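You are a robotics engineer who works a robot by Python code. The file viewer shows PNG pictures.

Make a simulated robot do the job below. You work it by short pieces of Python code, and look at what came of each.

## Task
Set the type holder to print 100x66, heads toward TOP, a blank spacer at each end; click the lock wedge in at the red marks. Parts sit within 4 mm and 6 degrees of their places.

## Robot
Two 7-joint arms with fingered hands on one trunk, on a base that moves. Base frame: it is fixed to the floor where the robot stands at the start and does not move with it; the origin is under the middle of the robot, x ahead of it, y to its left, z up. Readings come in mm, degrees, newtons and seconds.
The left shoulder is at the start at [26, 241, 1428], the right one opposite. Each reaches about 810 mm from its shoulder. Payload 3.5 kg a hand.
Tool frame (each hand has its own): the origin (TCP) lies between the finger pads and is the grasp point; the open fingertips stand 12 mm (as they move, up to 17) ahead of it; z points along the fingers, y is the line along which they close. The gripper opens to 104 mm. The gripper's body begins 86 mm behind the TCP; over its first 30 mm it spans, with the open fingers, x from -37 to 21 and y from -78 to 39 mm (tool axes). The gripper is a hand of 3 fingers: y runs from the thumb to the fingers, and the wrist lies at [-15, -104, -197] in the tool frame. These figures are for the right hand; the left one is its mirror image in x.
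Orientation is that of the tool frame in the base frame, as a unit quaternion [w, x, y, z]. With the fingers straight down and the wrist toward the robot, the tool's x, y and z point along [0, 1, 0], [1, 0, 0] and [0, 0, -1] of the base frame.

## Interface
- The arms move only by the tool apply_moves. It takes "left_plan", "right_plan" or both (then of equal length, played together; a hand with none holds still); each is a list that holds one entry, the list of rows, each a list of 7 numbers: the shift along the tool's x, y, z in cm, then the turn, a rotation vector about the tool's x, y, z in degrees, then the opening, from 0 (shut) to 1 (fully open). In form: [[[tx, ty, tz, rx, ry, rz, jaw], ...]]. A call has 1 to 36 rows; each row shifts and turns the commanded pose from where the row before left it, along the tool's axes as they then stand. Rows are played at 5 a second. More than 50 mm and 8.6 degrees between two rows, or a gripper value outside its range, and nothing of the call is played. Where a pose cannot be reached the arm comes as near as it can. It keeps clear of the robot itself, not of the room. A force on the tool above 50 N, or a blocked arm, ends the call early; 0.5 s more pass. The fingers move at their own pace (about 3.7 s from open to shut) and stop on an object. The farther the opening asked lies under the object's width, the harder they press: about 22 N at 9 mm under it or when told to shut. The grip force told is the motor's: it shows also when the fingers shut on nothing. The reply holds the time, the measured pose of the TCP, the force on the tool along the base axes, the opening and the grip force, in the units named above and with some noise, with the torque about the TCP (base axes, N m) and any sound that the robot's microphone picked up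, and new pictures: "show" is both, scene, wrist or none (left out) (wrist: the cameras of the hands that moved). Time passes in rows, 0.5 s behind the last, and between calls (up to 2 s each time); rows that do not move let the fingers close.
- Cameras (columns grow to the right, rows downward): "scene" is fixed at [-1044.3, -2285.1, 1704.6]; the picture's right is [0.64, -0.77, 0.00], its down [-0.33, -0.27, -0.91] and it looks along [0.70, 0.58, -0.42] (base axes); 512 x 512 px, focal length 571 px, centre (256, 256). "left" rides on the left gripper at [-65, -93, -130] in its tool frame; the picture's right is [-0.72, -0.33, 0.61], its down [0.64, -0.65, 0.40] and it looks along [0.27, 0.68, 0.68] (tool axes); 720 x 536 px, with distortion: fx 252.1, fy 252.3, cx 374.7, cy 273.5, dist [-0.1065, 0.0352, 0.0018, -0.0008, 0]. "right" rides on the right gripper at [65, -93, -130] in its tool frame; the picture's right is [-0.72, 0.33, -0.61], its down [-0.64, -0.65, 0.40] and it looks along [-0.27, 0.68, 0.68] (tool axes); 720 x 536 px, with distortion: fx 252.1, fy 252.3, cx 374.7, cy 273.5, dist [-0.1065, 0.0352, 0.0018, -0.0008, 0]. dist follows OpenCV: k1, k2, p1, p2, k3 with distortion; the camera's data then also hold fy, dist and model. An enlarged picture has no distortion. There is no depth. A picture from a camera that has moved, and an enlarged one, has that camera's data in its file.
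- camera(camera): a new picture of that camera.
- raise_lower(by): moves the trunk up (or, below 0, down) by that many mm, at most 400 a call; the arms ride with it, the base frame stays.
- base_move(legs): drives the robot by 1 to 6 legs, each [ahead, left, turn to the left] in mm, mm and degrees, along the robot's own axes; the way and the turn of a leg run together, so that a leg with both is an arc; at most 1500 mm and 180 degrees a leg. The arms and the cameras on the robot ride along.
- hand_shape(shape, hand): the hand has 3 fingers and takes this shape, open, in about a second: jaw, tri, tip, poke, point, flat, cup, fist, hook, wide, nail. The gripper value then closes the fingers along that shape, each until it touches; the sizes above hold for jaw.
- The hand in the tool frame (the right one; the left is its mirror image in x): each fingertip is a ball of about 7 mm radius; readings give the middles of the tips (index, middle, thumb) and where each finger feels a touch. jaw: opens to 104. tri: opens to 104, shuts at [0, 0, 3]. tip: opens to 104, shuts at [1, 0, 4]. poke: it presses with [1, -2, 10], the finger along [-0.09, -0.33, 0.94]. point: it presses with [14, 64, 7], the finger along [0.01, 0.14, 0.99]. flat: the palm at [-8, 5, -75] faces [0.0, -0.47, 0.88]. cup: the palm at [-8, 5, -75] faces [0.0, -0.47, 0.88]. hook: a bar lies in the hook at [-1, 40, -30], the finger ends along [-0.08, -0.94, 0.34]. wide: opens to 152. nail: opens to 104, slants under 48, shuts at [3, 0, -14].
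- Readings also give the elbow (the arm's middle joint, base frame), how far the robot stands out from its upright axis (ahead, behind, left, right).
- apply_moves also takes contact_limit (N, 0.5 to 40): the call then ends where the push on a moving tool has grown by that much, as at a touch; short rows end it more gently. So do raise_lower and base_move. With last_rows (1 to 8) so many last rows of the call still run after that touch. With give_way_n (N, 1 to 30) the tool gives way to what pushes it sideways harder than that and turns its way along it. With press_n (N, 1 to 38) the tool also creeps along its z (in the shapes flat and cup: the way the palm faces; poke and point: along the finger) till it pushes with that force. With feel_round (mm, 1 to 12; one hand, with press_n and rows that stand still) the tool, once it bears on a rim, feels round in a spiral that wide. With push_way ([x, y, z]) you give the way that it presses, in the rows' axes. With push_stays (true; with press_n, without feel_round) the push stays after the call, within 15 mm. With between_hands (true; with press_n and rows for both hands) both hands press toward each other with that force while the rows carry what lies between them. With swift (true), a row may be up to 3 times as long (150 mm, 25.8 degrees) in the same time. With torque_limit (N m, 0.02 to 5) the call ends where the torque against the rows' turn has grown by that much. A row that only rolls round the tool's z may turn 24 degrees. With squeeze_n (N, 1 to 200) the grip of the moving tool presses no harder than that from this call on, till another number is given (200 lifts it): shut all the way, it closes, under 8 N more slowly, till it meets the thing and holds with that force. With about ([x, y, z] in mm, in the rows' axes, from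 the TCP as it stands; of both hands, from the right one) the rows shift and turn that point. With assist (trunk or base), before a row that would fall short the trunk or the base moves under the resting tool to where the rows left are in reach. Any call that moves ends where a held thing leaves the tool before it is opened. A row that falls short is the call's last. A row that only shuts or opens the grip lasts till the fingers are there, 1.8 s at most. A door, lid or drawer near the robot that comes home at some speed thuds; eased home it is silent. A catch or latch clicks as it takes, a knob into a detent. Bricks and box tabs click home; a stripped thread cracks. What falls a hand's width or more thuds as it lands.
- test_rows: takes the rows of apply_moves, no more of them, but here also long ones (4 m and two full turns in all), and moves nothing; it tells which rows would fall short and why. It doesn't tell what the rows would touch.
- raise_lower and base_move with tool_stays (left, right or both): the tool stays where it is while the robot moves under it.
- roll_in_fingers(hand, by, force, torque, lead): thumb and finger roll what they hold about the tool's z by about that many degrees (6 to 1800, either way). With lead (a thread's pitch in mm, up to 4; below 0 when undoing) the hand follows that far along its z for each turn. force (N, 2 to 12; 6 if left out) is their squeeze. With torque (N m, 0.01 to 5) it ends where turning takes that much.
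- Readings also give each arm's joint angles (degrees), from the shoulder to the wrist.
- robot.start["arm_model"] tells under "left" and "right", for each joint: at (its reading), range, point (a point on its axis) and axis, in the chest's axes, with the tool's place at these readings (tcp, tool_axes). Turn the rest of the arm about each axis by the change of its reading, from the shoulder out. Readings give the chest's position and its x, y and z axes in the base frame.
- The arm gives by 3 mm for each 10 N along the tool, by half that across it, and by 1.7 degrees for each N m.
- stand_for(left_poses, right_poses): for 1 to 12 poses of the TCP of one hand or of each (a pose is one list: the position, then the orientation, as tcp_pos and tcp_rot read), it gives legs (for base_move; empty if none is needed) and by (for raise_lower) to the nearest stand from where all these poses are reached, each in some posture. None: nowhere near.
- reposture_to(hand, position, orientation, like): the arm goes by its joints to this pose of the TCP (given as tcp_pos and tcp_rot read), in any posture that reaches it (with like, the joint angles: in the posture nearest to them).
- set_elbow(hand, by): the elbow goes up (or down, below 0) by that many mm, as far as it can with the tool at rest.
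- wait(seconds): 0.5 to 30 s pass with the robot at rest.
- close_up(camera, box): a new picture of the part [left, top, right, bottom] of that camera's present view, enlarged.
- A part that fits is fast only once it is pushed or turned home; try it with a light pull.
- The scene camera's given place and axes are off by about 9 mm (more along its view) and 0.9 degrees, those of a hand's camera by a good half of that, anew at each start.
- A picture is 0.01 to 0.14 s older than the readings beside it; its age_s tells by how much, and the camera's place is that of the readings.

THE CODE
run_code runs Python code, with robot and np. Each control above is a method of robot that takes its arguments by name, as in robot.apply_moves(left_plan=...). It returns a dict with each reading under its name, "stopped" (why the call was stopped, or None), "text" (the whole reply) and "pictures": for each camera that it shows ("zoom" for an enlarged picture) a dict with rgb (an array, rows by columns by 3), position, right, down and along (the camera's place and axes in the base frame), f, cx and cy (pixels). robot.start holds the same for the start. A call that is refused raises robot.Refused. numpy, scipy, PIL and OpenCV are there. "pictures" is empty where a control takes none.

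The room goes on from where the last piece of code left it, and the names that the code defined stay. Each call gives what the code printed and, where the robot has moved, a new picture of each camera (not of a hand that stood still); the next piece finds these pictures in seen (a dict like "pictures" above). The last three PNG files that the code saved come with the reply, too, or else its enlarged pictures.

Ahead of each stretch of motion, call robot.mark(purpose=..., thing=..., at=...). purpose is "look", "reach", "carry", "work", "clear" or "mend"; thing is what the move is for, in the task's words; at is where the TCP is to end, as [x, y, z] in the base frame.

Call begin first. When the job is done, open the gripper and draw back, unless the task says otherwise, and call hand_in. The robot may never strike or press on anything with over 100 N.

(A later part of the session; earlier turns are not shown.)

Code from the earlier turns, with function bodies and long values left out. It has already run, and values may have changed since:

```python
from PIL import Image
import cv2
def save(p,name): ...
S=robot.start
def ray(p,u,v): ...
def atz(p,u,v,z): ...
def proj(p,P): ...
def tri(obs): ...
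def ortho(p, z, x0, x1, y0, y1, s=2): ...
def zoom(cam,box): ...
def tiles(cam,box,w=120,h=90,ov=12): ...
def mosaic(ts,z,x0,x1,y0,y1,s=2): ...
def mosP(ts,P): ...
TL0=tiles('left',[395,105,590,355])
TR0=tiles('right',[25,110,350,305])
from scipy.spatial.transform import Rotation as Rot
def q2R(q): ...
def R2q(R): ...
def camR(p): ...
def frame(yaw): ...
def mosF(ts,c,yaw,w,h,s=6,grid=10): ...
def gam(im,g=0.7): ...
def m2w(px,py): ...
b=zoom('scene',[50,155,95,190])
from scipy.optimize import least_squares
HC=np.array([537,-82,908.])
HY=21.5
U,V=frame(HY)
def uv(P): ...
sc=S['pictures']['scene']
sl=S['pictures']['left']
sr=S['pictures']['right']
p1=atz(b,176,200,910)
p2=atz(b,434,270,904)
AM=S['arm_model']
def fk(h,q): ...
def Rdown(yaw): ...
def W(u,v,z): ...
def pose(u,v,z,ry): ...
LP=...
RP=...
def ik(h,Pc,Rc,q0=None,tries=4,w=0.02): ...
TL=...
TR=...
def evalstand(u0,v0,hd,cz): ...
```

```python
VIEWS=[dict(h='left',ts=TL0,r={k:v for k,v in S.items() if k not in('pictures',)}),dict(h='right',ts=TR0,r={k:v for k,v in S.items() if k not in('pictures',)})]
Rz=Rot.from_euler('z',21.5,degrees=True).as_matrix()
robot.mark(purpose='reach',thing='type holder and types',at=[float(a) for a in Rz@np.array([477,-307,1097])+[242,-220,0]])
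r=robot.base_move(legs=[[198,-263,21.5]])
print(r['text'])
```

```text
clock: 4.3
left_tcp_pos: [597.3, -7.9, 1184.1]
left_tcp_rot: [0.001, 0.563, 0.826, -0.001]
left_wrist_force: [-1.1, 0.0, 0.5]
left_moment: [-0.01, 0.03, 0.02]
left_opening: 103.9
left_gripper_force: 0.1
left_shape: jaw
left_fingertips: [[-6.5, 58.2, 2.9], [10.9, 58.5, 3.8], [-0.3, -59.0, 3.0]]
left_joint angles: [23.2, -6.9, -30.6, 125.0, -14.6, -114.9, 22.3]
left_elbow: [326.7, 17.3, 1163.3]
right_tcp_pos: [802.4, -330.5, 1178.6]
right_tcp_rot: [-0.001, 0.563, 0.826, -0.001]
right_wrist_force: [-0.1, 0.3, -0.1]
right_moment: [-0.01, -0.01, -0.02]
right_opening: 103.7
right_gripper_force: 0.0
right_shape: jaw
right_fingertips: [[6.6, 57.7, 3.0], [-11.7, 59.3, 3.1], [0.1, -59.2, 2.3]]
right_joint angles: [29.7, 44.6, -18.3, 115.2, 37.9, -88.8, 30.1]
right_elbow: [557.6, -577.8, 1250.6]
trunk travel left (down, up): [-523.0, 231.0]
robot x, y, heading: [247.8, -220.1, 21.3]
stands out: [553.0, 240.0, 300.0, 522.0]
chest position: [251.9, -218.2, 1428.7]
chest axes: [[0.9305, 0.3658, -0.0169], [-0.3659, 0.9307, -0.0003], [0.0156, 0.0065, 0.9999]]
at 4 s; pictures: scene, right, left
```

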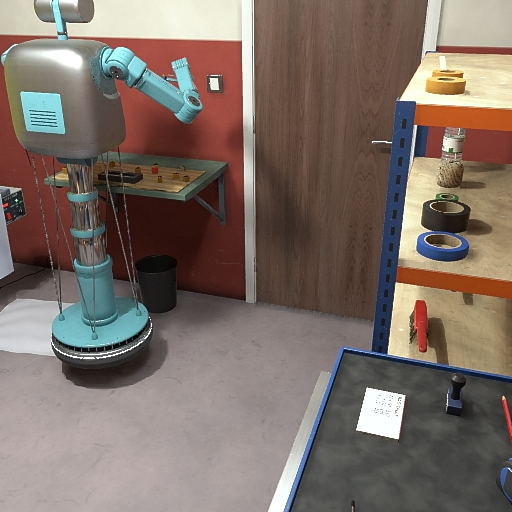

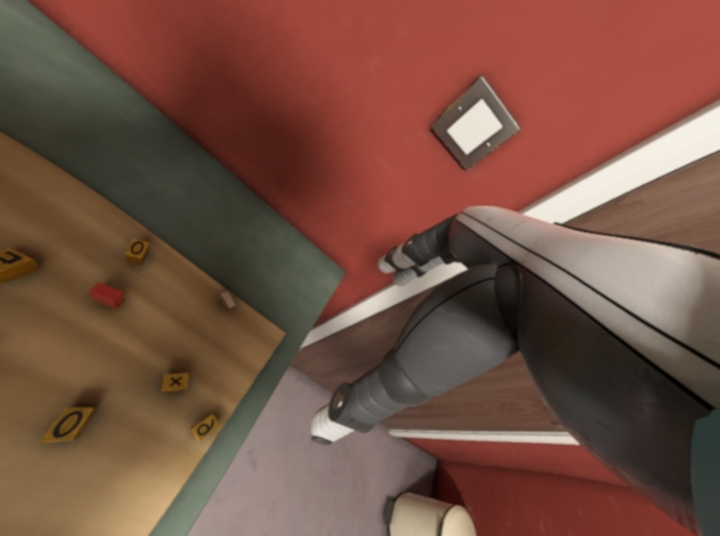

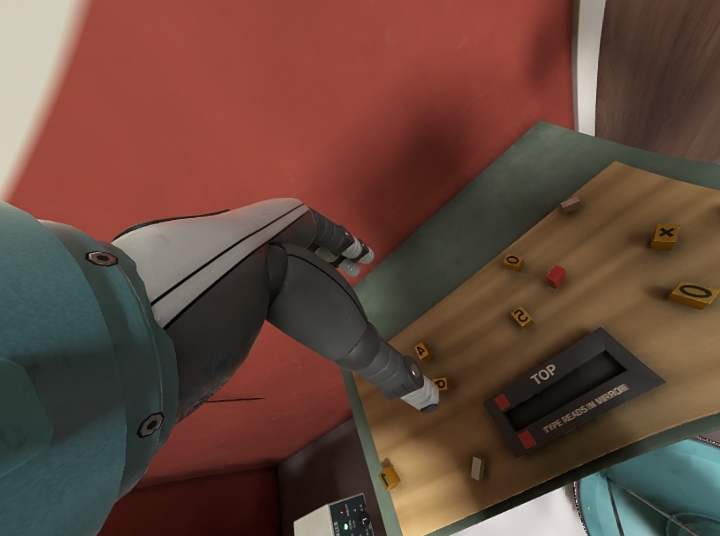

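```python
def strip(r): return {k:v for k,v in r.items() if k!='pictures'}
def camtool(h,r,p):
    R=q2R(r[h+'_tcp_rot']);t=np.array(r[h+'_tcp_pos']);return R.T@(p['position']-t),(R.T@camR(p)).T.ravel()
TL1=tiles('left',[360,140,720,500]);TR1=tiles('right',[0,220,300,460])
VIEWS+= [dict(h='left',ts=TL1,r=strip(r)),dict(h='right',ts=TR1,r=strip(r))]
print(camtool('left',r,TL1[0]),camtool('right',r,TR1[0]))
print([t['position'] for t in TL1[::4]])
Image.fromarray(gam(mosF(TL1,W(0,90,908),HY,700,360,2,50))).save('a.png')
Image.fromarray(gam(mosF(TR1,W(0,90,908),HY,700,360,2,50))).save('b.png')
```

```text
(array([ -66.195,  -92.859, -129.768]), array([-0.717, -0.326,  0.616,  0.642, -0.653,  0.402,  0.271,  0.683,  0.678])) (array([  66.054,  -94.23 , -127.604]), array([-0.718,  0.324, -0.615, -0.641, -0.651,  0.406, -0.269,  0.686,  0.676]))
[array([ 535. , -103.1, 1314.1]), array([ 535. , -103.1, 1314.1]), array([ 535. , -103.1, 1314.1]), array([ 535. , -103.1, 1314.1]), array([ 535. , -103.1, 1314.1])]
at 4 s; pictures: a.png, b.png
```

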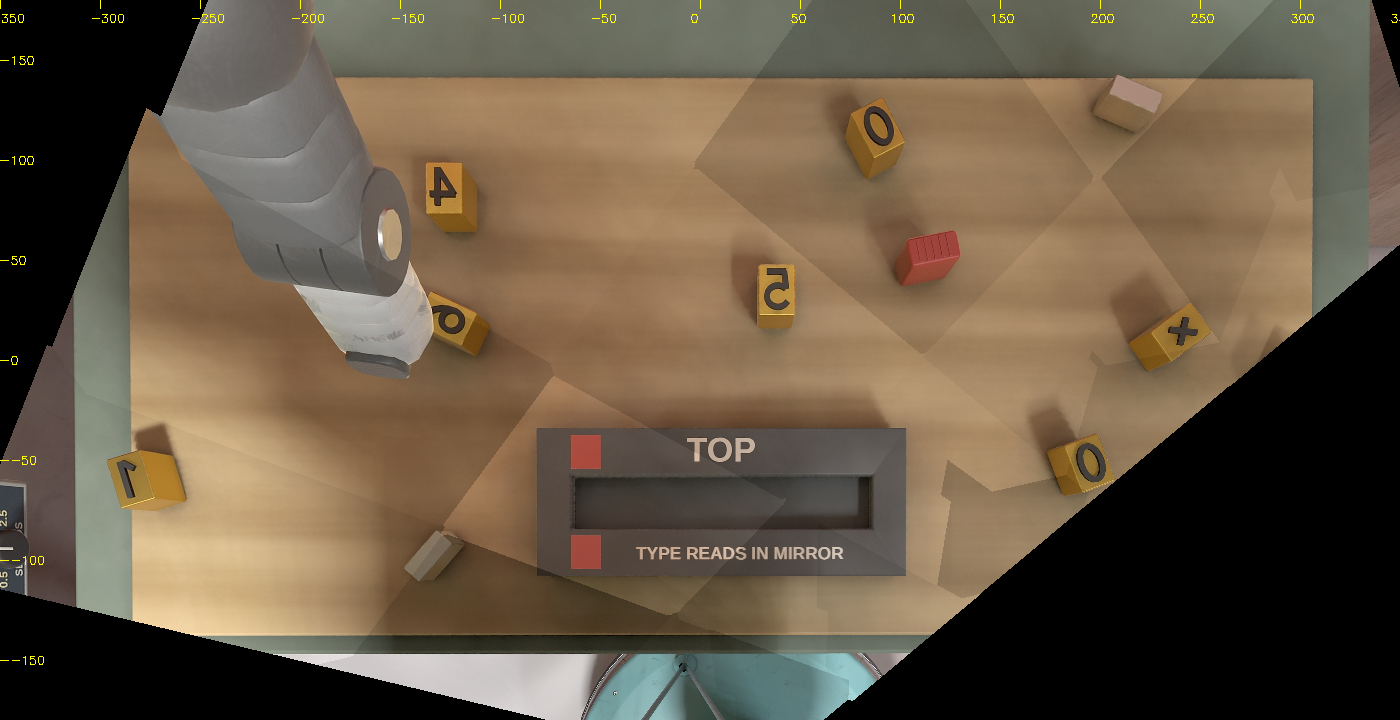

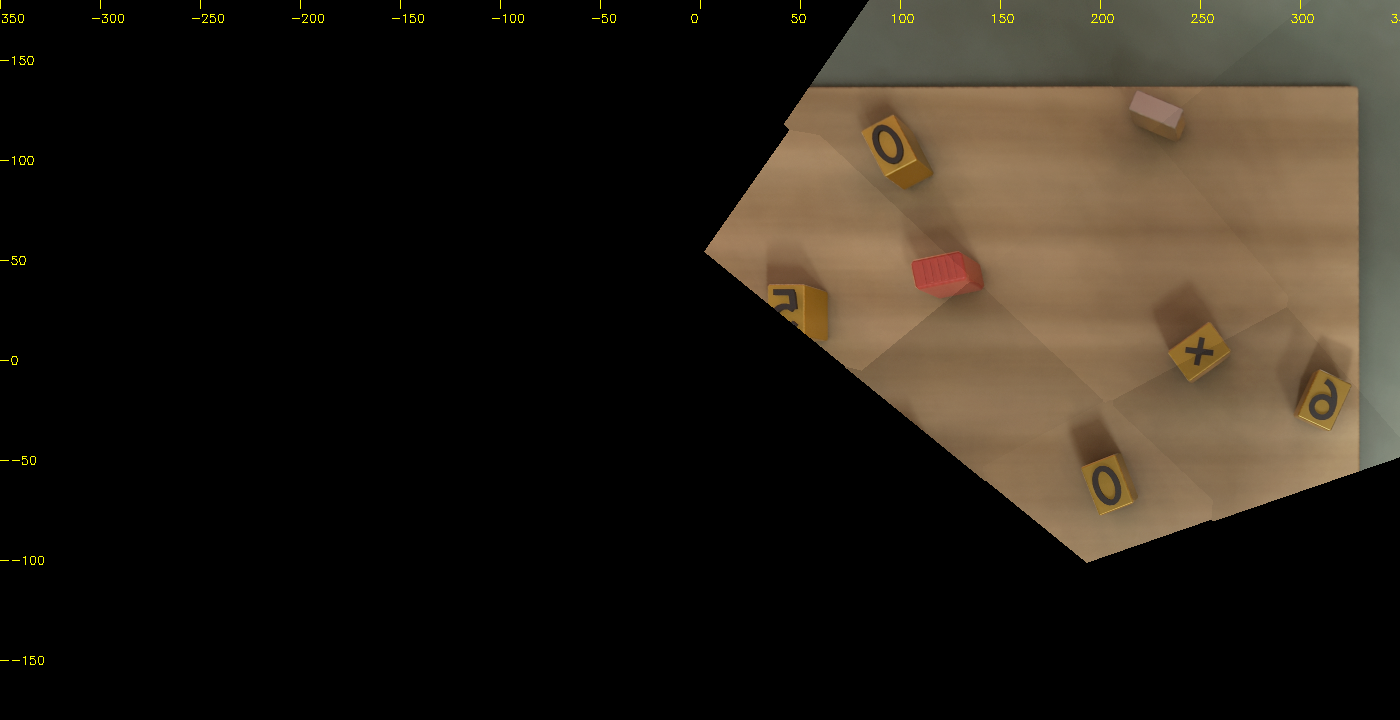

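```python
def orth(M):
    a,_,b=np.linalg.svd(M);return a@b
MT={'left':np.array([-65.4,-93.2,-129.6]),'right':np.array([65.4,-93.2,-129.6])}
MR={'left':orth(np.array([[-0.719,-0.326,0.613],[0.641,-0.652,0.404],[0.268,0.684,0.678]]).T),'right':orth(np.array([[-0.719,0.326,-0.613],[-0.641,-0.652,0.404],[-0.268,0.684,0.678]]).T)}
def rv(a): return Rot.from_rotvec(np.radians(a)).as_matrix()
def toolmeas(vw):
    h=vw['h'];r=vw['r'];p=vw['ts'][0]
    R1=q2R(r[h+'_tcp_rot']);t1=np.array(r[h+'_tcp_pos'])
    R2=camR(p)@MR[h].T;R=orth(R1+R2)
    t2=p['position']-R@MT[h]
    return (t1+t2)/2,R
def m1(px,py): return W(px/2-350,270-py/2,908)
OBS=[{k:m2w(*v) for k,v in dict(TL=(355,800),TR=(785,630),BR=(851,800),BL=(421,970),bc=(1087,65),A=(615,288),x=(1064,387),B=(1016,584),sR=(898,138),w=(738,396),R6=(1227,393),sL=(283,1005),f5=(569,528),f4=(137,562)).items()},
{k:m2w(*v) for k,v in dict(TL=(355,817),TR=(796,643),BR=(865,817),BL=(425,992),bc=(1133,63),A=(620,298),x=(1079,398),B=(1032,597),sR=(916,144),w=(741,413),R6=(1247,401),f5=(578,540),f4=(133,577)).items()},
{k:m1(*v) for k,v in dict(TL=(537,428),TR=(906,429),BR=(906,576),BL=(537,575),bc=(1312,79),A=(878,126),x=(1183,331),B=(1090,462),sR=(1136,93),w=(932,250),f5=(776,290),f4=(444,188),sL=(430,556)).items()},
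{k:m1(*v) for k,v in dict(bc=(1358,87),A=(888,144),x=(1199,351),B=(1106,485),sR=(1156,109),w=(939,271),R6=(1324,400)).items()}]
names=list(OBS[0])
DIR=[{k:(lambda d:d/np.linalg.norm(d))(camR(vw['ts'][0]).T@(P-vw['ts'][0]['position'])) for k,P in o.items()} for vw,o in zip(VIEWS,OBS)]
def ba0(sb):
    def f(x):
        res=[];mo={'left':x[0:6],'right':x[6:12]};pv=x[12:36].reshape(4,6);bo=x[36:39];P=dict(zip(names,x[39:].reshape(-1,3)))
        for h in mo: res+=[mo[h][:3]/3,mo[h][3:]/0.4]
        res+=[bo/np.array([sb,sb,sb/15])]
        for i,vw in enumerate(VIEWS[:4]):
            h=vw['h'];t,R=toolmeas(vw);t=t+pv[i,:3];R=R@rv(pv[i,3:])
            if i>=2:
                Z=rv([0,0,bo[2]]);c=np.array([248,-220,0]);t=Z@(t-c)+c+[bo[0],bo[1],0];R=Z@R
            res+=[pv[i,:3]/0.8,pv[i,3:]/0.12]
            C=t+R@(MT[h]+mo[h][:3]);Rc=R@rv(mo[h][3:])@MR[h]
            for k,d in DIR[i].items():
                e=Rc.T@(P[k]-C);res.append((e/np.linalg.norm(e)-d)/0.0008)
        res.append(np.array([P[k][2]-P['TL'][2] for k in('TR','BR','BL')]+[P['A'][2]-P['x'][2],P['B'][2]-P['x'][2],P['f4'][2]-P['f5'][2],P['R6'][2]-P['f5'][2]])/0.2)
        return np.concatenate(res)
    o=least_squares(f,np.r_[np.zeros(39),np.ravel([OBS[0][k] for k in names])])
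    x=o.x;print('cost',o.cost,'\n',x[:12].reshape(2,6),'\n',x[12:36].reshape(4,6),x[36:39])
    sd=np.sqrt(np.diag(np.linalg.inv(o.jac.T@o.jac)))
    P=dict(zip(names,x[39:].reshape(-1,3)))
    for k in P: print(k,uv(P[k]),end='; ')
    print(sd[39:42]);return x
x=ba0(0.1);x=ba0(10)
```

```text
cost 23.654879627273598 
 [[ 4.571 -5.246 -4.913  0.456  0.109  0.03 ]
 [-2.802  6.201  4.92  -0.129 -0.217  0.324]] 
 [[ 0.095 -0.021  0.141  0.005 -0.041 -0.04 ]
 [ 0.271 -0.098 -0.58   0.019 -0.023  0.024]
 [-0.562  0.152  0.209  0.03   0.026  0.064]
 [ 0.196 -0.032  0.23  -0.021  0.004  0.009]] [-0.006  0.002 -0.   ]
TL [-95.   51.7 880.4]; TR [104.1  51.1 880.4]; BR [103.9 -27.8 880.4]; BL [-95.2 -27.4 880.3]; bc [343.4 255.4 851.1]; A [ 89.3 214.2 880. ]; x [253.5 103.6 880. ]; B [203.7  32.9 880. ]; sR [230.9 234.5 874.2]; w [117.7 145.9 885.6]; R6 [319.8  77.2 878.2]; sL [-156.   -16.8  872.5]; f5 [ 34.5 127.  878.2]; f4 [-145.1  182.1  878.2]; [1.911 1.957 2.987]
cost 20.169935855471017 
 [[-0.417 -4.079 -4.578  0.457  0.053  0.035]
 [ 0.763  4.253  4.58  -0.128 -0.167  0.294]] 
 [[ 0.027 -0.115  0.117  0.009 -0.029 -0.031]
 [ 0.043  0.092 -0.544  0.022 -0.035  0.029]
 [-0.326 -0.036  0.209  0.03   0.027  0.04 ]
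 [ 0.256  0.059  0.218 -0.03   0.009  0.007]] [-10.958   3.661  -0.029]
TL [-92.3  41.6 897. ]; TR [ 99.1  41.  897. ]; BR [ 98.9 -34.8 897. ]; BL [-92.5 -34.4 897. ]; bc [329.1 237.3 869.1]; A [ 84.9 197.8 896.7]; x [242.7  91.5 896.7]; B [194.9  23.5 896.7]; sR [221.  217.3 891.2]; w [112.2 132.1 902.1]; R6 [306.5  66.1 895. ]; sL [-151.   -24.2  889.4]; f5 [ 32.1 113.9 895. ]; f4 [-140.5  166.9  895.1]; [3.968 3.333 6.973]
at 4 s; pictures: none, as the robot has not moved
```

```python
robot.mark(purpose='reach',thing='blank spacer',at=[802,-330,1084])
r=robot.raise_lower(by=-95)
r=robot.hand_shape(shape='tip',hand='right')
r=robot.hand_shape(shape='tip',hand='left')
print(r['text'])
TL2=tiles('left',[360,130,720,536]);TR2=tiles('right',[0,190,300,470])
VIEWS+= [dict(h='left',ts=TL2,r=strip(r)),dict(h='right',ts=TR2,r=strip(r))]
print(camtool('left',r,TL2[0]),camtool('right',r,TR2[0]))
Image.fromarray(gam(mosF(TL2,W(0,90,885),HY,700,360,2,50))).save('a.png')
Image.fromarray(gam(mosF(TR2,W(0,90,885),HY,700,360,2,50))).save('b.png')
```

```text
clock: 7.8
left_tcp_pos: [599.8, -8.1, 1086.2]
left_tcp_rot: [-0.001, 0.563, 0.826, -0.004]
left_wrist_force: [0.6, -1.6, -0.1]
left_moment: [0.01, 0.02, -0.03]
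left_opening: 97.6
left_gripper_force: 0.0
left_shape: tip
left_fingertips: [[-1.1, 58.5, 1.8], [8.8, -4.3, -46.0], [-0.3, -59.0, 3.0]]
left_joint angles: [22.6, -8.8, -30.0, 126.8, -17.2, -115.2, 19.9]
left_elbow: [329.6, 7.4, 1063.0]
right_tcp_pos: [802.9, -329.1, 1082.8]
right_tcp_rot: [-0.001, 0.563, 0.826, -0.001]
right_wrist_force: [0.6, 0.2, 0.3]
right_moment: [0.0, 0.03, -0.01]
right_opening: 103.6
right_gripper_force: 0.1
right_shape: tip
right_fingertips: [[1.0, 58.0, 2.4], [-9.2, -3.8, -47.4], [0.1, -59.2, 2.3]]
right_joint angles: [29.4, 45.0, -16.5, 117.9, 38.0, -89.9, 30.5]
right_elbow: [558.5, -577.2, 1144.2]
trunk travel left (down, up): [-428.0, 326.0]
robot x, y, heading: [247.9, -220.1, 21.3]
stands out: [545.0, 240.0, 301.0, 525.0]
chest position: [262.2, -213.4, 1332.9]
chest axes: [[0.9296, 0.3655, -0.0483], [-0.3659, 0.9306, 0.0], [0.0449, 0.0177, 0.9988]]
(array([ -64.163,  -94.066, -128.993]), array([-0.72 , -0.328,  0.612,  0.641, -0.652,  0.404,  0.267,  0.684,  0.679])) (array([  63.987,  -95.261, -129.302]), array([-0.719,  0.323, -0.616, -0.641, -0.652,  0.406, -0.27 ,  0.686,  0.676]))
at 27 s; pictures: scene, right, left, a.png, b.png
```

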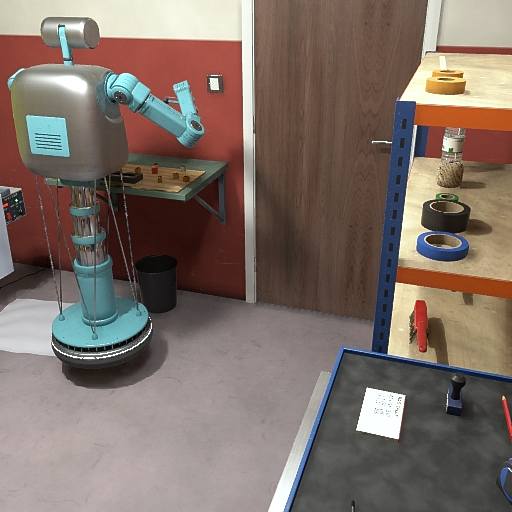

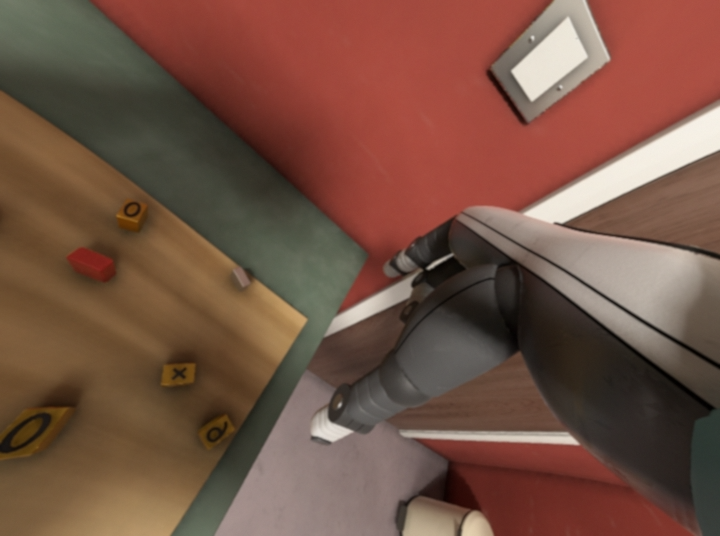

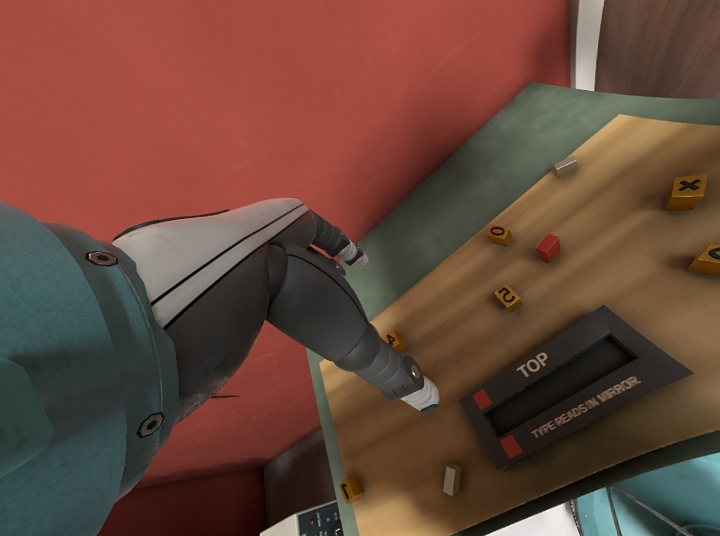

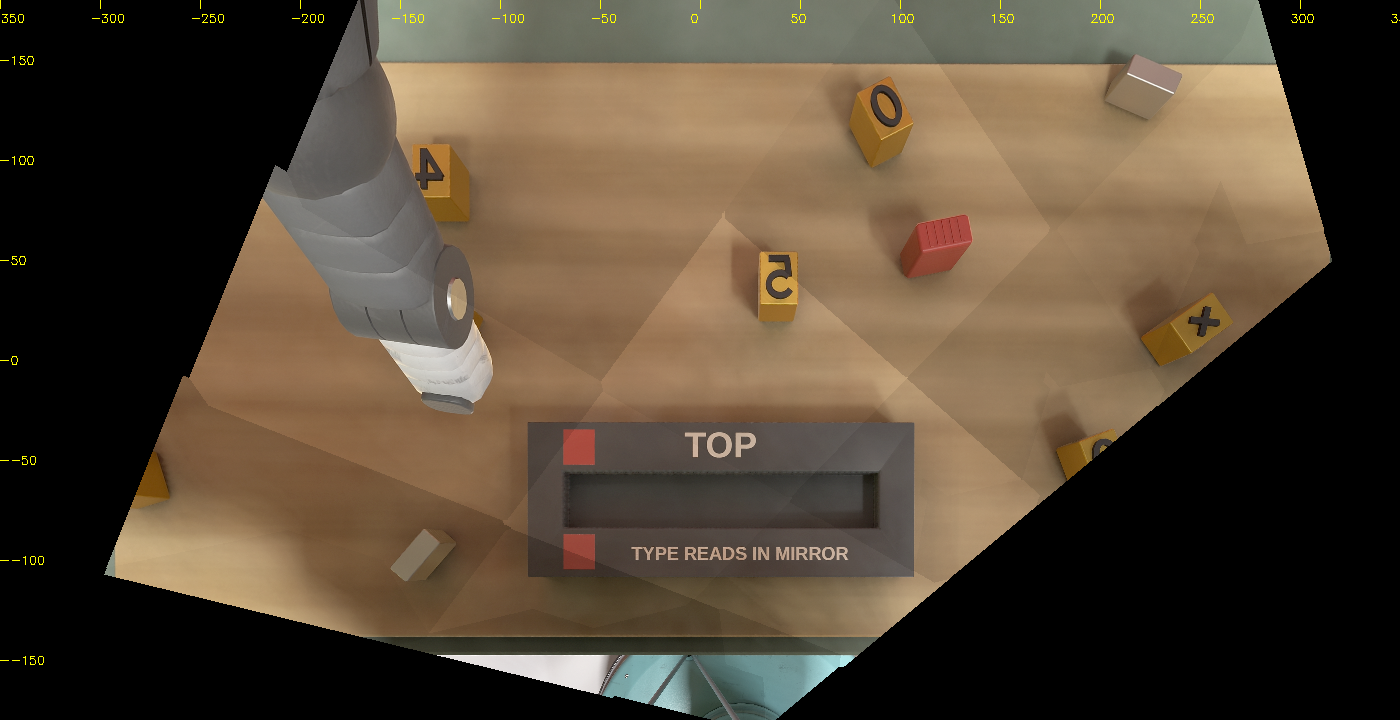

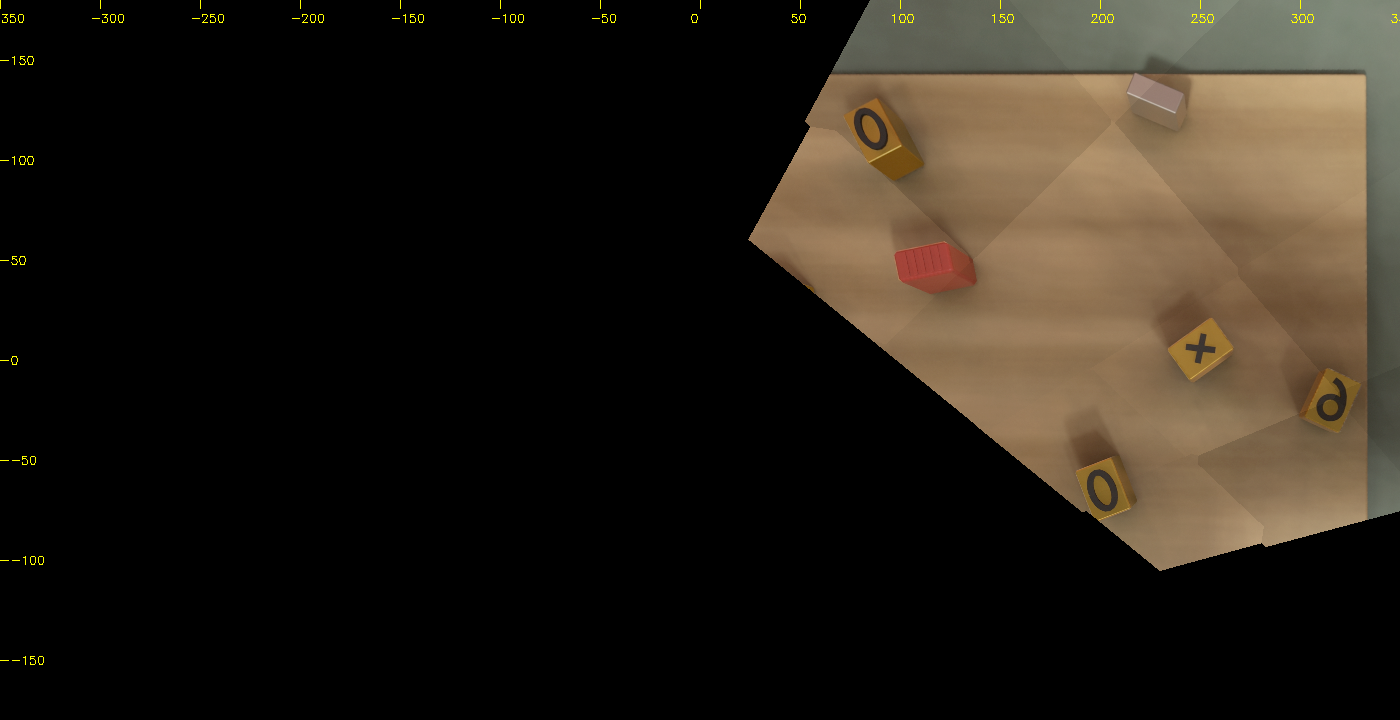

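```python
def m2(px,py): return W(px/2-350,270-py/2,885)
OBS+=[{k:m2(*v) for k,v in dict(TL=(528,422),TR=(914,423),BR=(914,577),BL=(528,576),A=(886,105),x=(1204,321),sR=(1154,75),w=(944,232),f5=(779,278),sL=(415,555)).items()},
{k:m2(*v) for k,v in dict(bc=(1366,74),A=(871,129),x=(1200,348),B=(1102,489),sR=(1155,93),w=(923,261),R6=(1333,400)).items()}]
DIR=[{k:(lambda d:d/np.linalg.norm(d))(camR(vw['ts'][0]).T@(P-vw['ts'][0]['position'])) for k,P in o.items()} for vw,o in zip(VIEWS,OBS)]
for vw in VIEWS: vw['t0'],vw['R0']=toolmeas(vw);vw['d']=np.zeros(6)
MO={'left':np.zeros(6),'right':np.zeros(6)}
def campose(vw,d=None,mo=None):
    h=vw['h'];d=vw['d'] if d is None else d;mo=MO[h] if mo is None else mo
    t=vw['t0']+d[:3];R=rv(d[3:])@vw['R0']
    return t+R@(MT[h]+mo[:3]),R@rv(mo[3:6])@MR[h]
def f(x):
    res=[];mo={'left':x[0:6],'right':x[6:12]};pv=x[12:48].reshape(6,6);P=dict(zip(names,x[48:].reshape(-1,3)))
    for h in mo: res+=[mo[h][:3]/3,mo[h][3:]/0.4]
    for i,vw in enumerate(VIEWS):
        res+=[pv[i,:3]/0.8,pv[i,3:]/0.12];C,Rc=campose(vw,pv[i],mo[vw['h']])
        for k,d in DIR[i].items():
            e=Rc.T@(P[k]-C);res.append((e/np.linalg.norm(e)-d)/0.0008)
    res.append(np.array([P[k][2]-P['TL'][2] for k in('TR','BR','BL')]+[P['A'][2]-P['x'][2],P['B'][2]-P['x'][2],P['f4'][2]-P['f5'][2],P['R6'][2]-P['f5'][2]])/0.2)
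    return np.concatenate(res)
o=least_squares(f,np.r_[np.zeros(48),np.ravel([OBS[0][k] for k in names])]);x=o.x
print(o.cost,x[:12].reshape(2,6),x[12:48].reshape(6,6),sep='\n')
PP=dict(zip(names,x[48:].reshape(-1,3)))
for k in PP: print(k,uv(PP[k]),end='; ')
MO={'left':x[0:6].copy(),'right':x[6:12].copy()}
for i,vw in enumerate(VIEWS): vw['d']=x[12+6*i:18+6*i].copy()
def cts(vw):
    C,Rc=campose(vw);return [dict(p,position=C,right=Rc[:,0],down=Rc[:,1],along=Rc[:,2]) for p in vw['ts']]
def look(vw,P,size=50,n=450,up=np.array([0,0,1.])):
    # virtual upright camera aimed at P
    C,Rc=campose(vw);a=P-C;D=np.linalg.norm(a);a/=D;rt=np.cross(a,up);rt/=np.linalg.norm(rt);dn=np.cross(a,rt)
    g=(np.arange(n)-n/2)*size/n;Y,X=np.meshgrid(g,g,indexing='ij')
    ts=cts(vw)
    im=mosP(ts,P+X[...,None]*rt+Y[...,None]*dn)
    return dict(rgb=gam(im),position=C,right=rt,down=dn,along=a,f=D*n/size,cx=n/2,cy=n/2)
rows=[]
for k in('w','x','sR'):
    rows.append(np.hstack([look(VIEWS[i],PP[k]-[0,0,13],56,400)['rgb'] for i in(0,1,4,5)]))
Image.fromarray(np.vstack(rows)).save('a.png')
```

```text
34.209740569925955
[[ 5.374 -5.753 -4.905  0.458  0.05   0.01 ]
 [-3.341  6.581  4.973 -0.147 -0.207  0.315]]
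[[ 0.407 -0.139  0.114 -0.011  0.012  0.035]
 [ 0.003  0.054 -0.644 -0.022  0.044  0.008]
 [ 0.233  0.04   0.265  0.049  0.03  -0.055]
 [ 0.317 -0.014  0.209  0.007 -0.028 -0.017]
 [-1.182  0.148 -0.024 -0.068 -0.015 -0.004]
 [ 0.223 -0.088  0.082  0.016 -0.013 -0.022]]
TL [-95.2  52.2 879.2]; TR [104.2  51.7 879.2]; BR [104.2 -27.6 879.3]; BL [-95.4 -27.2 879.2]; bc [344.2 256.7 849.8]; A [ 89.4 215.1 878.9]; x [253.9 104.4 878.8]; B [204.2  33.6 878.8]; sR [231.3 235.4 872.9]; w [117.8 147.  884.4]; R6 [320.6  77.9 877.1]; sL [-156.6  -16.6  872.3]; f5 [ 34.4 127.4 877.2]; f4 [-145.6  182.8  877.2];
at 27 s; pictures: a.png
```

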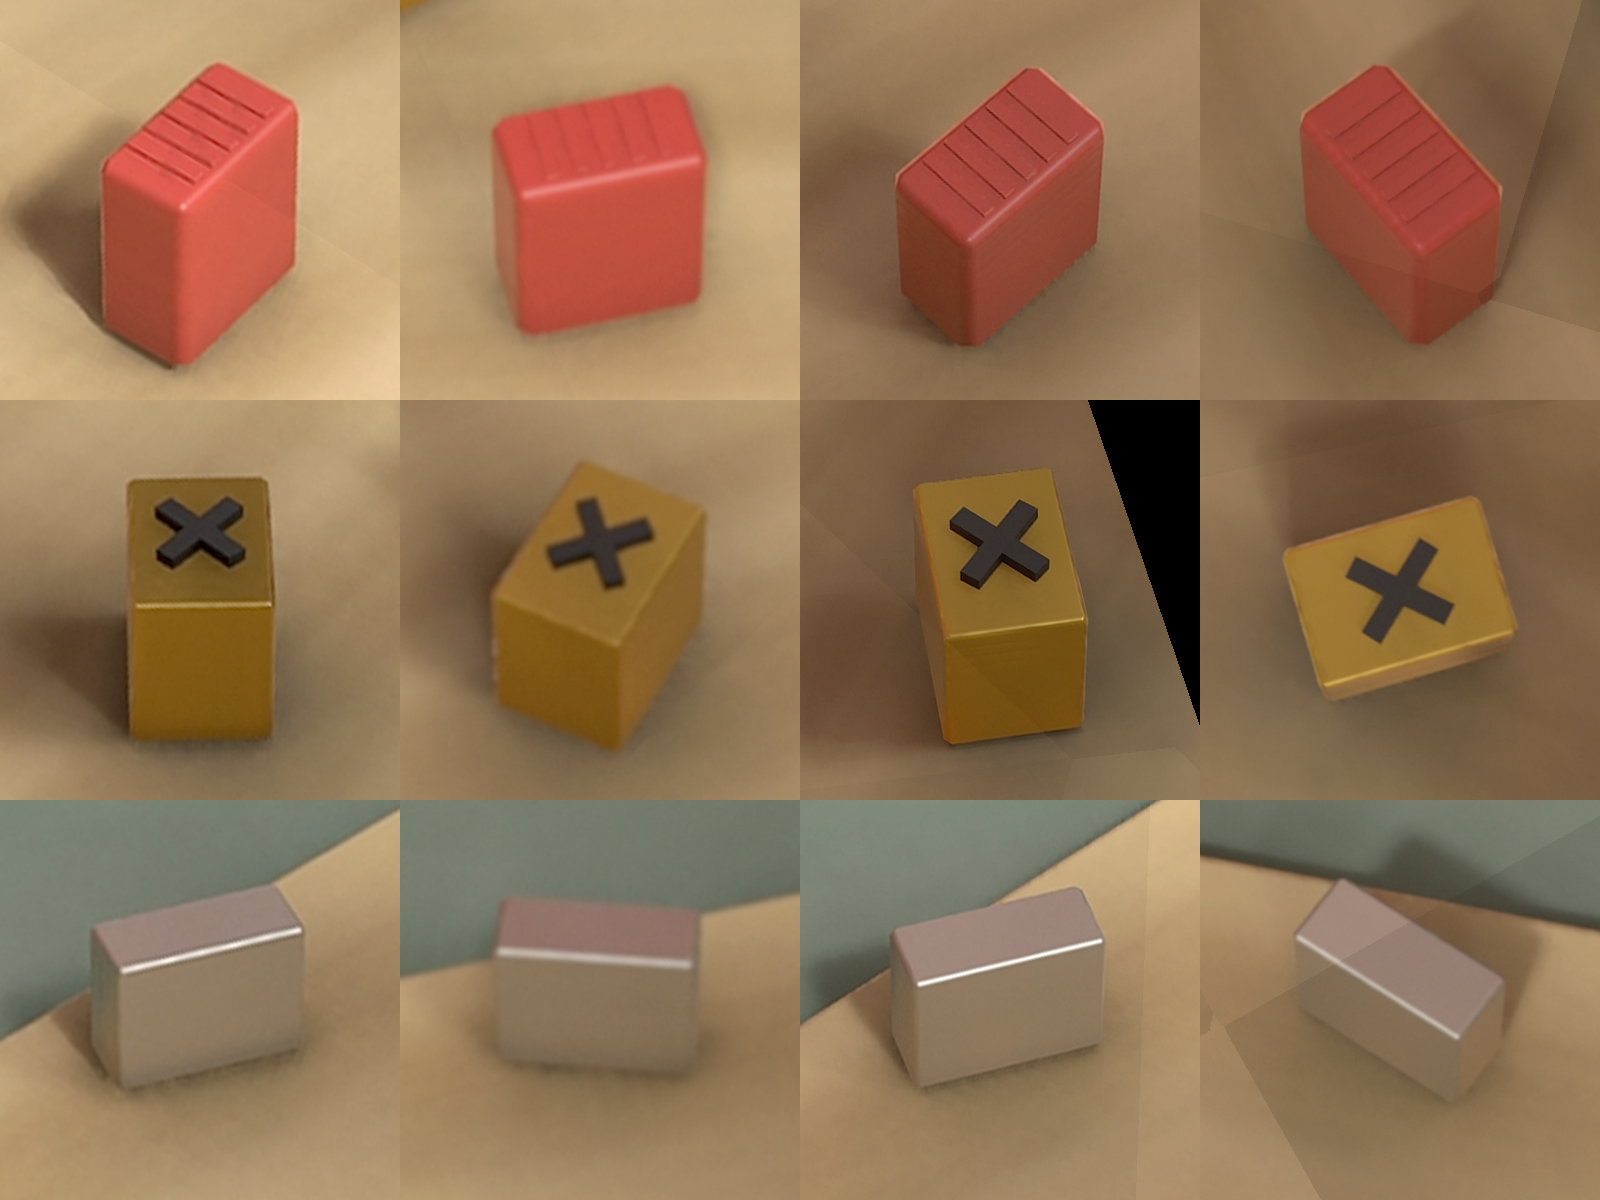

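```python
from scipy.ndimage import gaussian_filter1d
import time
# scene parameters (u,v in the table frame; yaw relative to HY)
G={'z0':np.array([851.]),'H':np.array([4.5,12.3,-0.15]),'Hd':np.array([199.5,79.4,28.]),'mk':np.array([-81.3,-65,18,36]),
 'type':np.array([19.3,27.5,26.5]),'sp':np.array([11,27.5,21.5]),'wd':np.array([16.3,27.5,33.]),
 'A':np.array([89.4,215.1,27]),'x':np.array([253.9,104.4,-55]),'B':np.array([204.2,33.6,20]),'R6':np.array([320.6,77.9,-25]),'f5':np.array([34.4,127.4,0]),'f4':np.array([-145.6,182.8,0]),
 'L6':np.array([-142.,118,65]),'one':np.array([-313.,24,18]),'sR':np.array([231.3,235.4,67]),'sL':np.array([-156.6,-16.6,-41]),'w':np.array([117.8,147,-79]),
 'moleft':np.r_[MO['left'],0],'moright':np.r_[MO['right'],0]}
KIND=dict(A='type',x='type',B='type',R6='type',f5='type',f4='type',L6='type',one='type',sR='sp',sL='sp',w='wd',H='Hd')
RAD={'type':0.7,'sp':0.7,'wd':1.5,'Hd':0.1}
def Ruv(ry):
    u,v=frame(HY+ry);return np.stack([u,v,[0,0,1.]],1)
def boxof(k,G=None):
    G=globals()['G'] if G is None else G
    kd=KIND[k.split('@')[0]];d=G[kd];g=G[k];zb=G['z0'][0]
    if '@' in k: zb=zb+G['Hd'][2]-G['depth'][0]
    return W(g[0],g[1],zb+d[2]/2),Ruv(g[2]),d/2,RAD[kd]
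EDG=[(ax,s1,s2) for ax in range(3) for s1 in(-1,1) for s2 in(-1,1)]
def edge3(box,e):
    c,R,hd,r=box;ax,s1,s2=e;a1,a2=[i for i in range(3) if i!=ax]
    m=c+R[:,a1]*s1*(hd[a1]-r)+R[:,a2]*s2*(hd[a2]-r)
    return m,R[:,ax],hd[ax]-r,R[:,a1]*s1,R[:,a2]*s2
def markedge(e,G):
    c,R,hd,_=boxof('H',G);top=c+R[:,2]*hd[2];u1,u2,v1,v2=G['mk'];sg,i=e
    if i<2: return top+R[:,0]*(u1,u2)[i]+R[:,1]*sg*(v1+v2)/2,R[:,1],(v2-v1)/2,R[:,0]*(-1,1)[i]
    return top+R[:,0]*(u1+u2)/2+R[:,1]*sg*(v1,v2)[i-2],R[:,0],(u2-u1)/2,R[:,1]*sg*(-1,1)[i-2]
def feat(kd,c):
    L=np.log(c+8.)
    if kd=='type': return (L[...,0]+L[...,1])/2-L[...,2]
    if kd in('wd','mk'): return (L[...,0]-L[...,1])*1.5
    if kd=='sp': return (L[...,2]-(L[...,0]+L[...,1])/2)*2.5
    return (L[...,2]-L[...,0])*1.0-0.3*L[...,1]
def profile(ts,P):
    best=None
    for p in ts:
        q=proj(p,P[[0,0,-1,-1],[0,-1,0,-1]]);H,Wd=p['rgb'].shape[:2]
        m=min(q[:,0].min(),Wd-1-q[:,0].max(),q[:,1].min(),H-1-q[:,1].max())
        if m>1 and(best is None or (p['f']*1e3+m)>best[0]):best=(p['f']*1e3+m,p)
    if best is None:return None
    p=best[1];q=(proj(p,P)-0.5).astype(np.float32)
    return cv2.remap(np.asarray(p['rgb']).astype(np.uint8),q[...,0],q[...,1],cv2.INTER_LINEAR).astype(float)
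def meas_line(ts,C,Rc,m,e,hl,out,r,kd,rng,nseg,thr=0.18):
    res=[];s=np.arange(-rng-1,rng+1.001,0.05)
    b=np.linspace(-0.85,0.85,nseg+1)*hl
    for j in range(nseg):
        mid=m+e*(b[j]+b[j+1])/2;vd=mid-C;vd/=np.linalg.norm(vd)
        n=np.cross(e,vd)
        if np.linalg.norm(n)<0.25: continue
        n/=np.linalg.norm(n);sg=1 if n@out>0 else -1;n*=sg
        P=m+np.linspace(b[j],b[j+1],15)[:,None,None]*e+(r+s)[None,:,None]*n
        c=profile(ts,P)
        if c is None: continue
        c=c.mean(0);F=feat(kd,c);g=-gaussian_filter1d(F,5,order=1);i=20+np.argmax(g[20:-20])
        if i in(20,len(s)-21) or F[i-16:i-8].mean()-F[i+8:i+16].mean()<thr: continue
        ci,co=c[i-16:i-8].mean(0),c[i+8:i+16].mean(0)
        if kd=='type' and feat(kd,ci)<0.55: continue
        g2=-gaussian_filter1d(c@(ci-co),4,order=1);i2=i-6+np.argmax(g2[i-6:i+7])
        d=Rc.T@(mid+(r+(s[i]+s[i2])/2)*n-C);res.append((d/np.linalg.norm(d),sg))
    return res
def meas_box(vw,box,kd,rng=2,nseg=3,ts=None,pose=None):
    C,Rc=campose(vw);ts=cts(vw) if ts is None else ts;out=[]
    for e in EDG:
        m,ed,hl,n1,n2=edge3(box,e)
        if ((C-m)@n1>box[3])==((C-m)@n2>box[3]): continue
        if kd=='Hd' and not(e[0]<2 and e[2]==1) and False: continue
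        for d,sg in meas_line(ts,C,Rc,m,ed,hl,n1+n2,box[3],kd,rng,nseg*(2 if kd=='Hd' and e[0]<2 else 1)): out.append((e,d,sg))
    return out
def measure(vw,keys,rng=2):
    C,Rc=campose(vw);ts=cts(vw);ob={}
    for k in keys:
        if k=='mk':
            o=[]
            for e in[(sg,i) for sg in(-1,1) for i in range(4)]:
                m,ed,hl,out=markedge(e,G)
                o+=[(e,d,sg) for d,sg in meas_line(ts,C,Rc,m,ed,hl,out,0,'mk',rng,2,0.4)]
        else: o=meas_box(vw,boxof(k),KIND[k.split('@')[0]],rng,ts=ts)
        if len(o)>=3: ob[k]=([a[0] for a in o],np.array([a[1] for a in o]),np.array([a[2] for a in o]))
    vw['ob']=ob;vw['keys']=list(keys)
def edges_arr(box,es):
    c,R,hd,r=box;es=np.array(es);ax=es[:,0];L=np.zeros((len(es),3));i=np.arange(len(es))
    L[i,np.where(ax==0,1,0)]=es[:,1];L[i,np.where(ax==2,1,2)]=es[:,2]
    return c+(L*(hd-r))@R.T,R.T[ax]
def lres(C,D,M,E,sg,r):
    N=np.cross(E,D);N/=np.linalg.norm(N,axis=1)[:,None]
    return sg*np.sum((C-M)*N,1)-r
def vres(vw,G,d,raw=False):
    mo=G['mo'+vw['h']];C,Rc=campose(vw,d,mo);res={}
    for k,(es,D,sg) in vw['ob'].items():
        if k=='mk':
            a=[markedge(e,G) for e in es];M=np.array([b[0] for b in a]);E=np.array([b[1] for b in a]);r=0
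        else: box=boxof(k,G);M,E=edges_arr(box,es);r=box[3]
        e=lres(C,(D*[1,1,1+mo[6]/100])@Rc.T,M,E,sg,r)
        res[k]=e if raw else e/(0.1+0.0003*np.linalg.norm(M-C,axis=1))
    return res
def rob(e,c=1.5): return np.sign(e)*c*np.sqrt(np.log1p((e/c)**2))
def BA(views,free,iters=8,verbose=True):
    global MO
    idx={};n=0
    for k in free: idx[k]=slice(n,n+len(G[k]));n+=len(G[k])
    N=n+6*len(views)
    for it in range(iters):
        A=np.zeros((N,N));b=np.zeros(N);cost=0;cnt=0
        for i,vw in enumerate(views):
            sl=slice(n+6*i,n+6*i+6);w=1/np.array([.8,.8,.8,.12,.12,.12])**2*vw.get('w',1)
            A[sl,sl]+=np.diag(w);b[sl]-=w*vw['d']
            if not vw['ob']: continue
            fn=lambda G_,d:np.concatenate(list(vres(vw,G_,d).values()))
            e=fn(G,vw['d']);J=np.zeros((len(e),N))
            for k in free:
                if k.split('@')[0] in KIND and k!='H' and k not in vw['ob']: continue
                for j in range(len(G[k])):
                    G2=dict(G);G2[k]=G[k].copy();G2[k][j]+=1e-3;J[:,idx[k].start+j]=(fn(G2,vw['d'])-e)/1e-3
            for j in range(6):
                d=vw['d'].copy();d[j]+=1e-3;J[:,sl.start+j]=(fn(G,d)-e)/1e-3
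            c=max(1.5,8-2*it);wt=1/(1+(e/c)**2)
            A+=J.T@(J*wt[:,None]);b-=J.T@(wt*e);cost+=np.sum(rob(e)**2);cnt+=len(e)
        for k in free:
            if k.startswith('mo'):
                w=1/np.array([4,4,4,.4,.4,.4,FS])**2;A[idx[k],idx[k]]+=np.diag(w);b[idx[k]]-=w*G[k]
        A+=np.eye(N)*1e-3;dx=np.linalg.solve(A,b)
        for k in free: G[k]=G[k]+dx[idx[k]]
        for i,vw in enumerate(views): vw['d']=vw['d']+dx[n+6*i:n+6*i+6]
    MO={h:G['mo'+h] for h in MO}
    sd=np.sqrt(np.diag(np.linalg.inv(A)))
    if verbose:
        print('cost/n',round(cost/max(cnt,1),2),cnt)
        for k in free: print(k,G[k].round(2),'+-',sd[idx[k]].round(2))
FS=0.01
for k in G: G[k]=G[k].astype(float)
ALL=list(KIND)+['mk']
t0=time.time()
for rng in(3,1.5,1):
    for vw in VIEWS: measure(vw,ALL,rng)
    BA(VIEWS,list(G),5,rng==1)
print(time.time()-t0)
for vw in VIEWS: print(vw['h'],vw['d'].round(2),{k:(len(e),round(float(np.median(abs(e))),2)) for k,e in vres(vw,G,vw['d'],True).items()})
def draw(p,box,col=(0,255,0),allE=False):
    c,R,hd,r=box;C=p['position'];b0=(c,R,hd,0.3*r)
    for e in EDG:
        m,ed,hl,n1,n2=edge3(b0,e)
        if allE or (C-m)@n1>0 or (C-m)@n2>0:
            q=proj(p,np.array([m-ed*hl,m+ed*hl]))
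            cv2.line(p['rgb'],tuple(int(a) for a in np.round(q[0]*16)),tuple(int(a) for a in np.round(q[1]*16)),col,1,cv2.LINE_AA,4)
    return p['rgb']
ims=[]
for k,i in[('one',2),('L6',0),('L6',1),('sL',4),('sR',4),('sR',1),('w',4),('A',4),('x',1),('B',0),('R6',0),('sL',0)]:
    ims.append(draw(look(VIEWS[i],boxof(k)[0],56,380),boxof(k)))
Image.fromarray(np.vstack([np.hstack(ims[i:i+4]) for i in(0,4,8)])).save('a.png')
```

```text
cost/n 0.42 875
z0 [851.57] +- [3.23]
H [ 4.19 12.58 -0.04] +- [2.14 2.09 0.19]
Hd [199.7   79.74  27.69] +- [0.76 0.31 0.21]
mk [-81.43 -65.11  17.87  36.19] +- [0.32 0.26 0.09 0.15]
type [19.49 27.45 25.58] +- [0.08 0.11 0.13]
sp [11.58 27.41 21.55] +- [0.13 0.15 0.22]
wd [15.11 27.16 33.39] +- [0.1  0.13 0.19]
A [ 89.13 215.28  27.18] +- [2.22 2.11 0.34]
x [253.79 104.74 -54.54] +- [2.71 2.52 0.33]
B [204.21  33.64  20.68] +- [2.62 2.47 0.38]
R6 [320.48  78.53 -25.41] +- [2.94 2.71 0.46]
f5 [ 34.23 127.58  -0.46] +- [2.11 2.03 0.34]
f4 [-145.83  182.79   -0.35] +- [1.75 1.74 0.39]
L6 [-142.33  117.89   64.84] +- [1.8  1.8  1.33]
one [-316.49   25.15   16.63] +- [1.8  1.79 0.8 ]
sR [230.95 235.82  67.47] +- [2.61 2.44 0.58]
sL [-157.27  -16.45  -41.89] +- [1.92 1.93 0.59]
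w [117.49 147.21 -78.46] +- [2.31 2.18 0.37]
moleft [ 6.09 -5.52 -4.82  0.48 -0.03 -0.02  0.  ] +- [2.2  2.17 2.82 0.08 0.08 0.2  0.01]
moright [-2.66  7.43  4.92 -0.08 -0.3   0.25  0.  ] +- [2.72 2.56 2.82 0.09 0.09 0.2  0.01]
7.302823066711426
left [ 0.48 -0.08  0.25 -0.02 -0.    0.02] {'A': (17, 0.12), 'x': (18, 0.13), 'B': (16, 0.17), 'R6': (17, 0.06), 'f5': (17, 0.11), 'f4': (18, 0.1), 'L6': (6, 0.13), 'sR': (12, 0.19), 'sL': (12, 0.13), 'w': (18, 0.08), 'H': (22, 0.08), 'mk': (16, 0.11)}
right [-0.08 -0.06 -0.56  0.01  0.04 -0.  ] {'A': (17, 0.16), 'x': (18, 0.12), 'B': (18, 0.06), 'R6': (14, 0.18), 'f5': (12, 0.16), 'f4': (18, 0.09), 'L6': (5, 0.05), 'sR': (11, 0.23), 'w': (18, 0.19), 'H': (30, 0.04), 'mk': (16, 0.08)}
left [-0.13  0.03 -0.19  0.05 -0.04 -0.03] {'A': (18, 0.1), 'x': (15, 0.09), 'B': (17, 0.17), 'f5': (18, 0.13), 'f4': (18, 0.06), 'L6': (5, 0.05), 'one': (18, 0.11), 'sR': (7, 0.11), 'sL': (11, 0.13), 'w': (18, 0.08), 'H': (23, 0.03), 'mk': (16, 0.03)}
right [ 0.1   0.08  0.14 -0.01 -0.04 -0.03] {'A': (18, 0.13), 'x': (10, 0.12), 'B': (12, 0.12), 'R6': (10, 0.25), 'f5': (9, 0.12), 'sR': (7, 0.07), 'w': (18, 0.1)}
left [-0.64  0.01  0.14 -0.07  0.08 -0.  ] {'A': (18, 0.08), 'x': (17, 0.11), 'B': (8, 0.17), 'f5': (18, 0.11), 'f4': (14, 0.06), 'one': (6, 0.11), 'sR': (14, 0.08), 'sL': (8, 0.1), 'w': (18, 0.07), 'H': (23, 0.02), 'mk': (16, 0.03)}
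right [ 0.27  0.02  0.22 -0.01 -0.02  0.01] {'A': (18, 0.04), 'x': (11, 0.19), 'B': (10, 0.16), 'R6': (11, 0.16), 'sR': (13, 0.06), 'w': (18, 0.09)}
at 27 s; pictures: a.png
```

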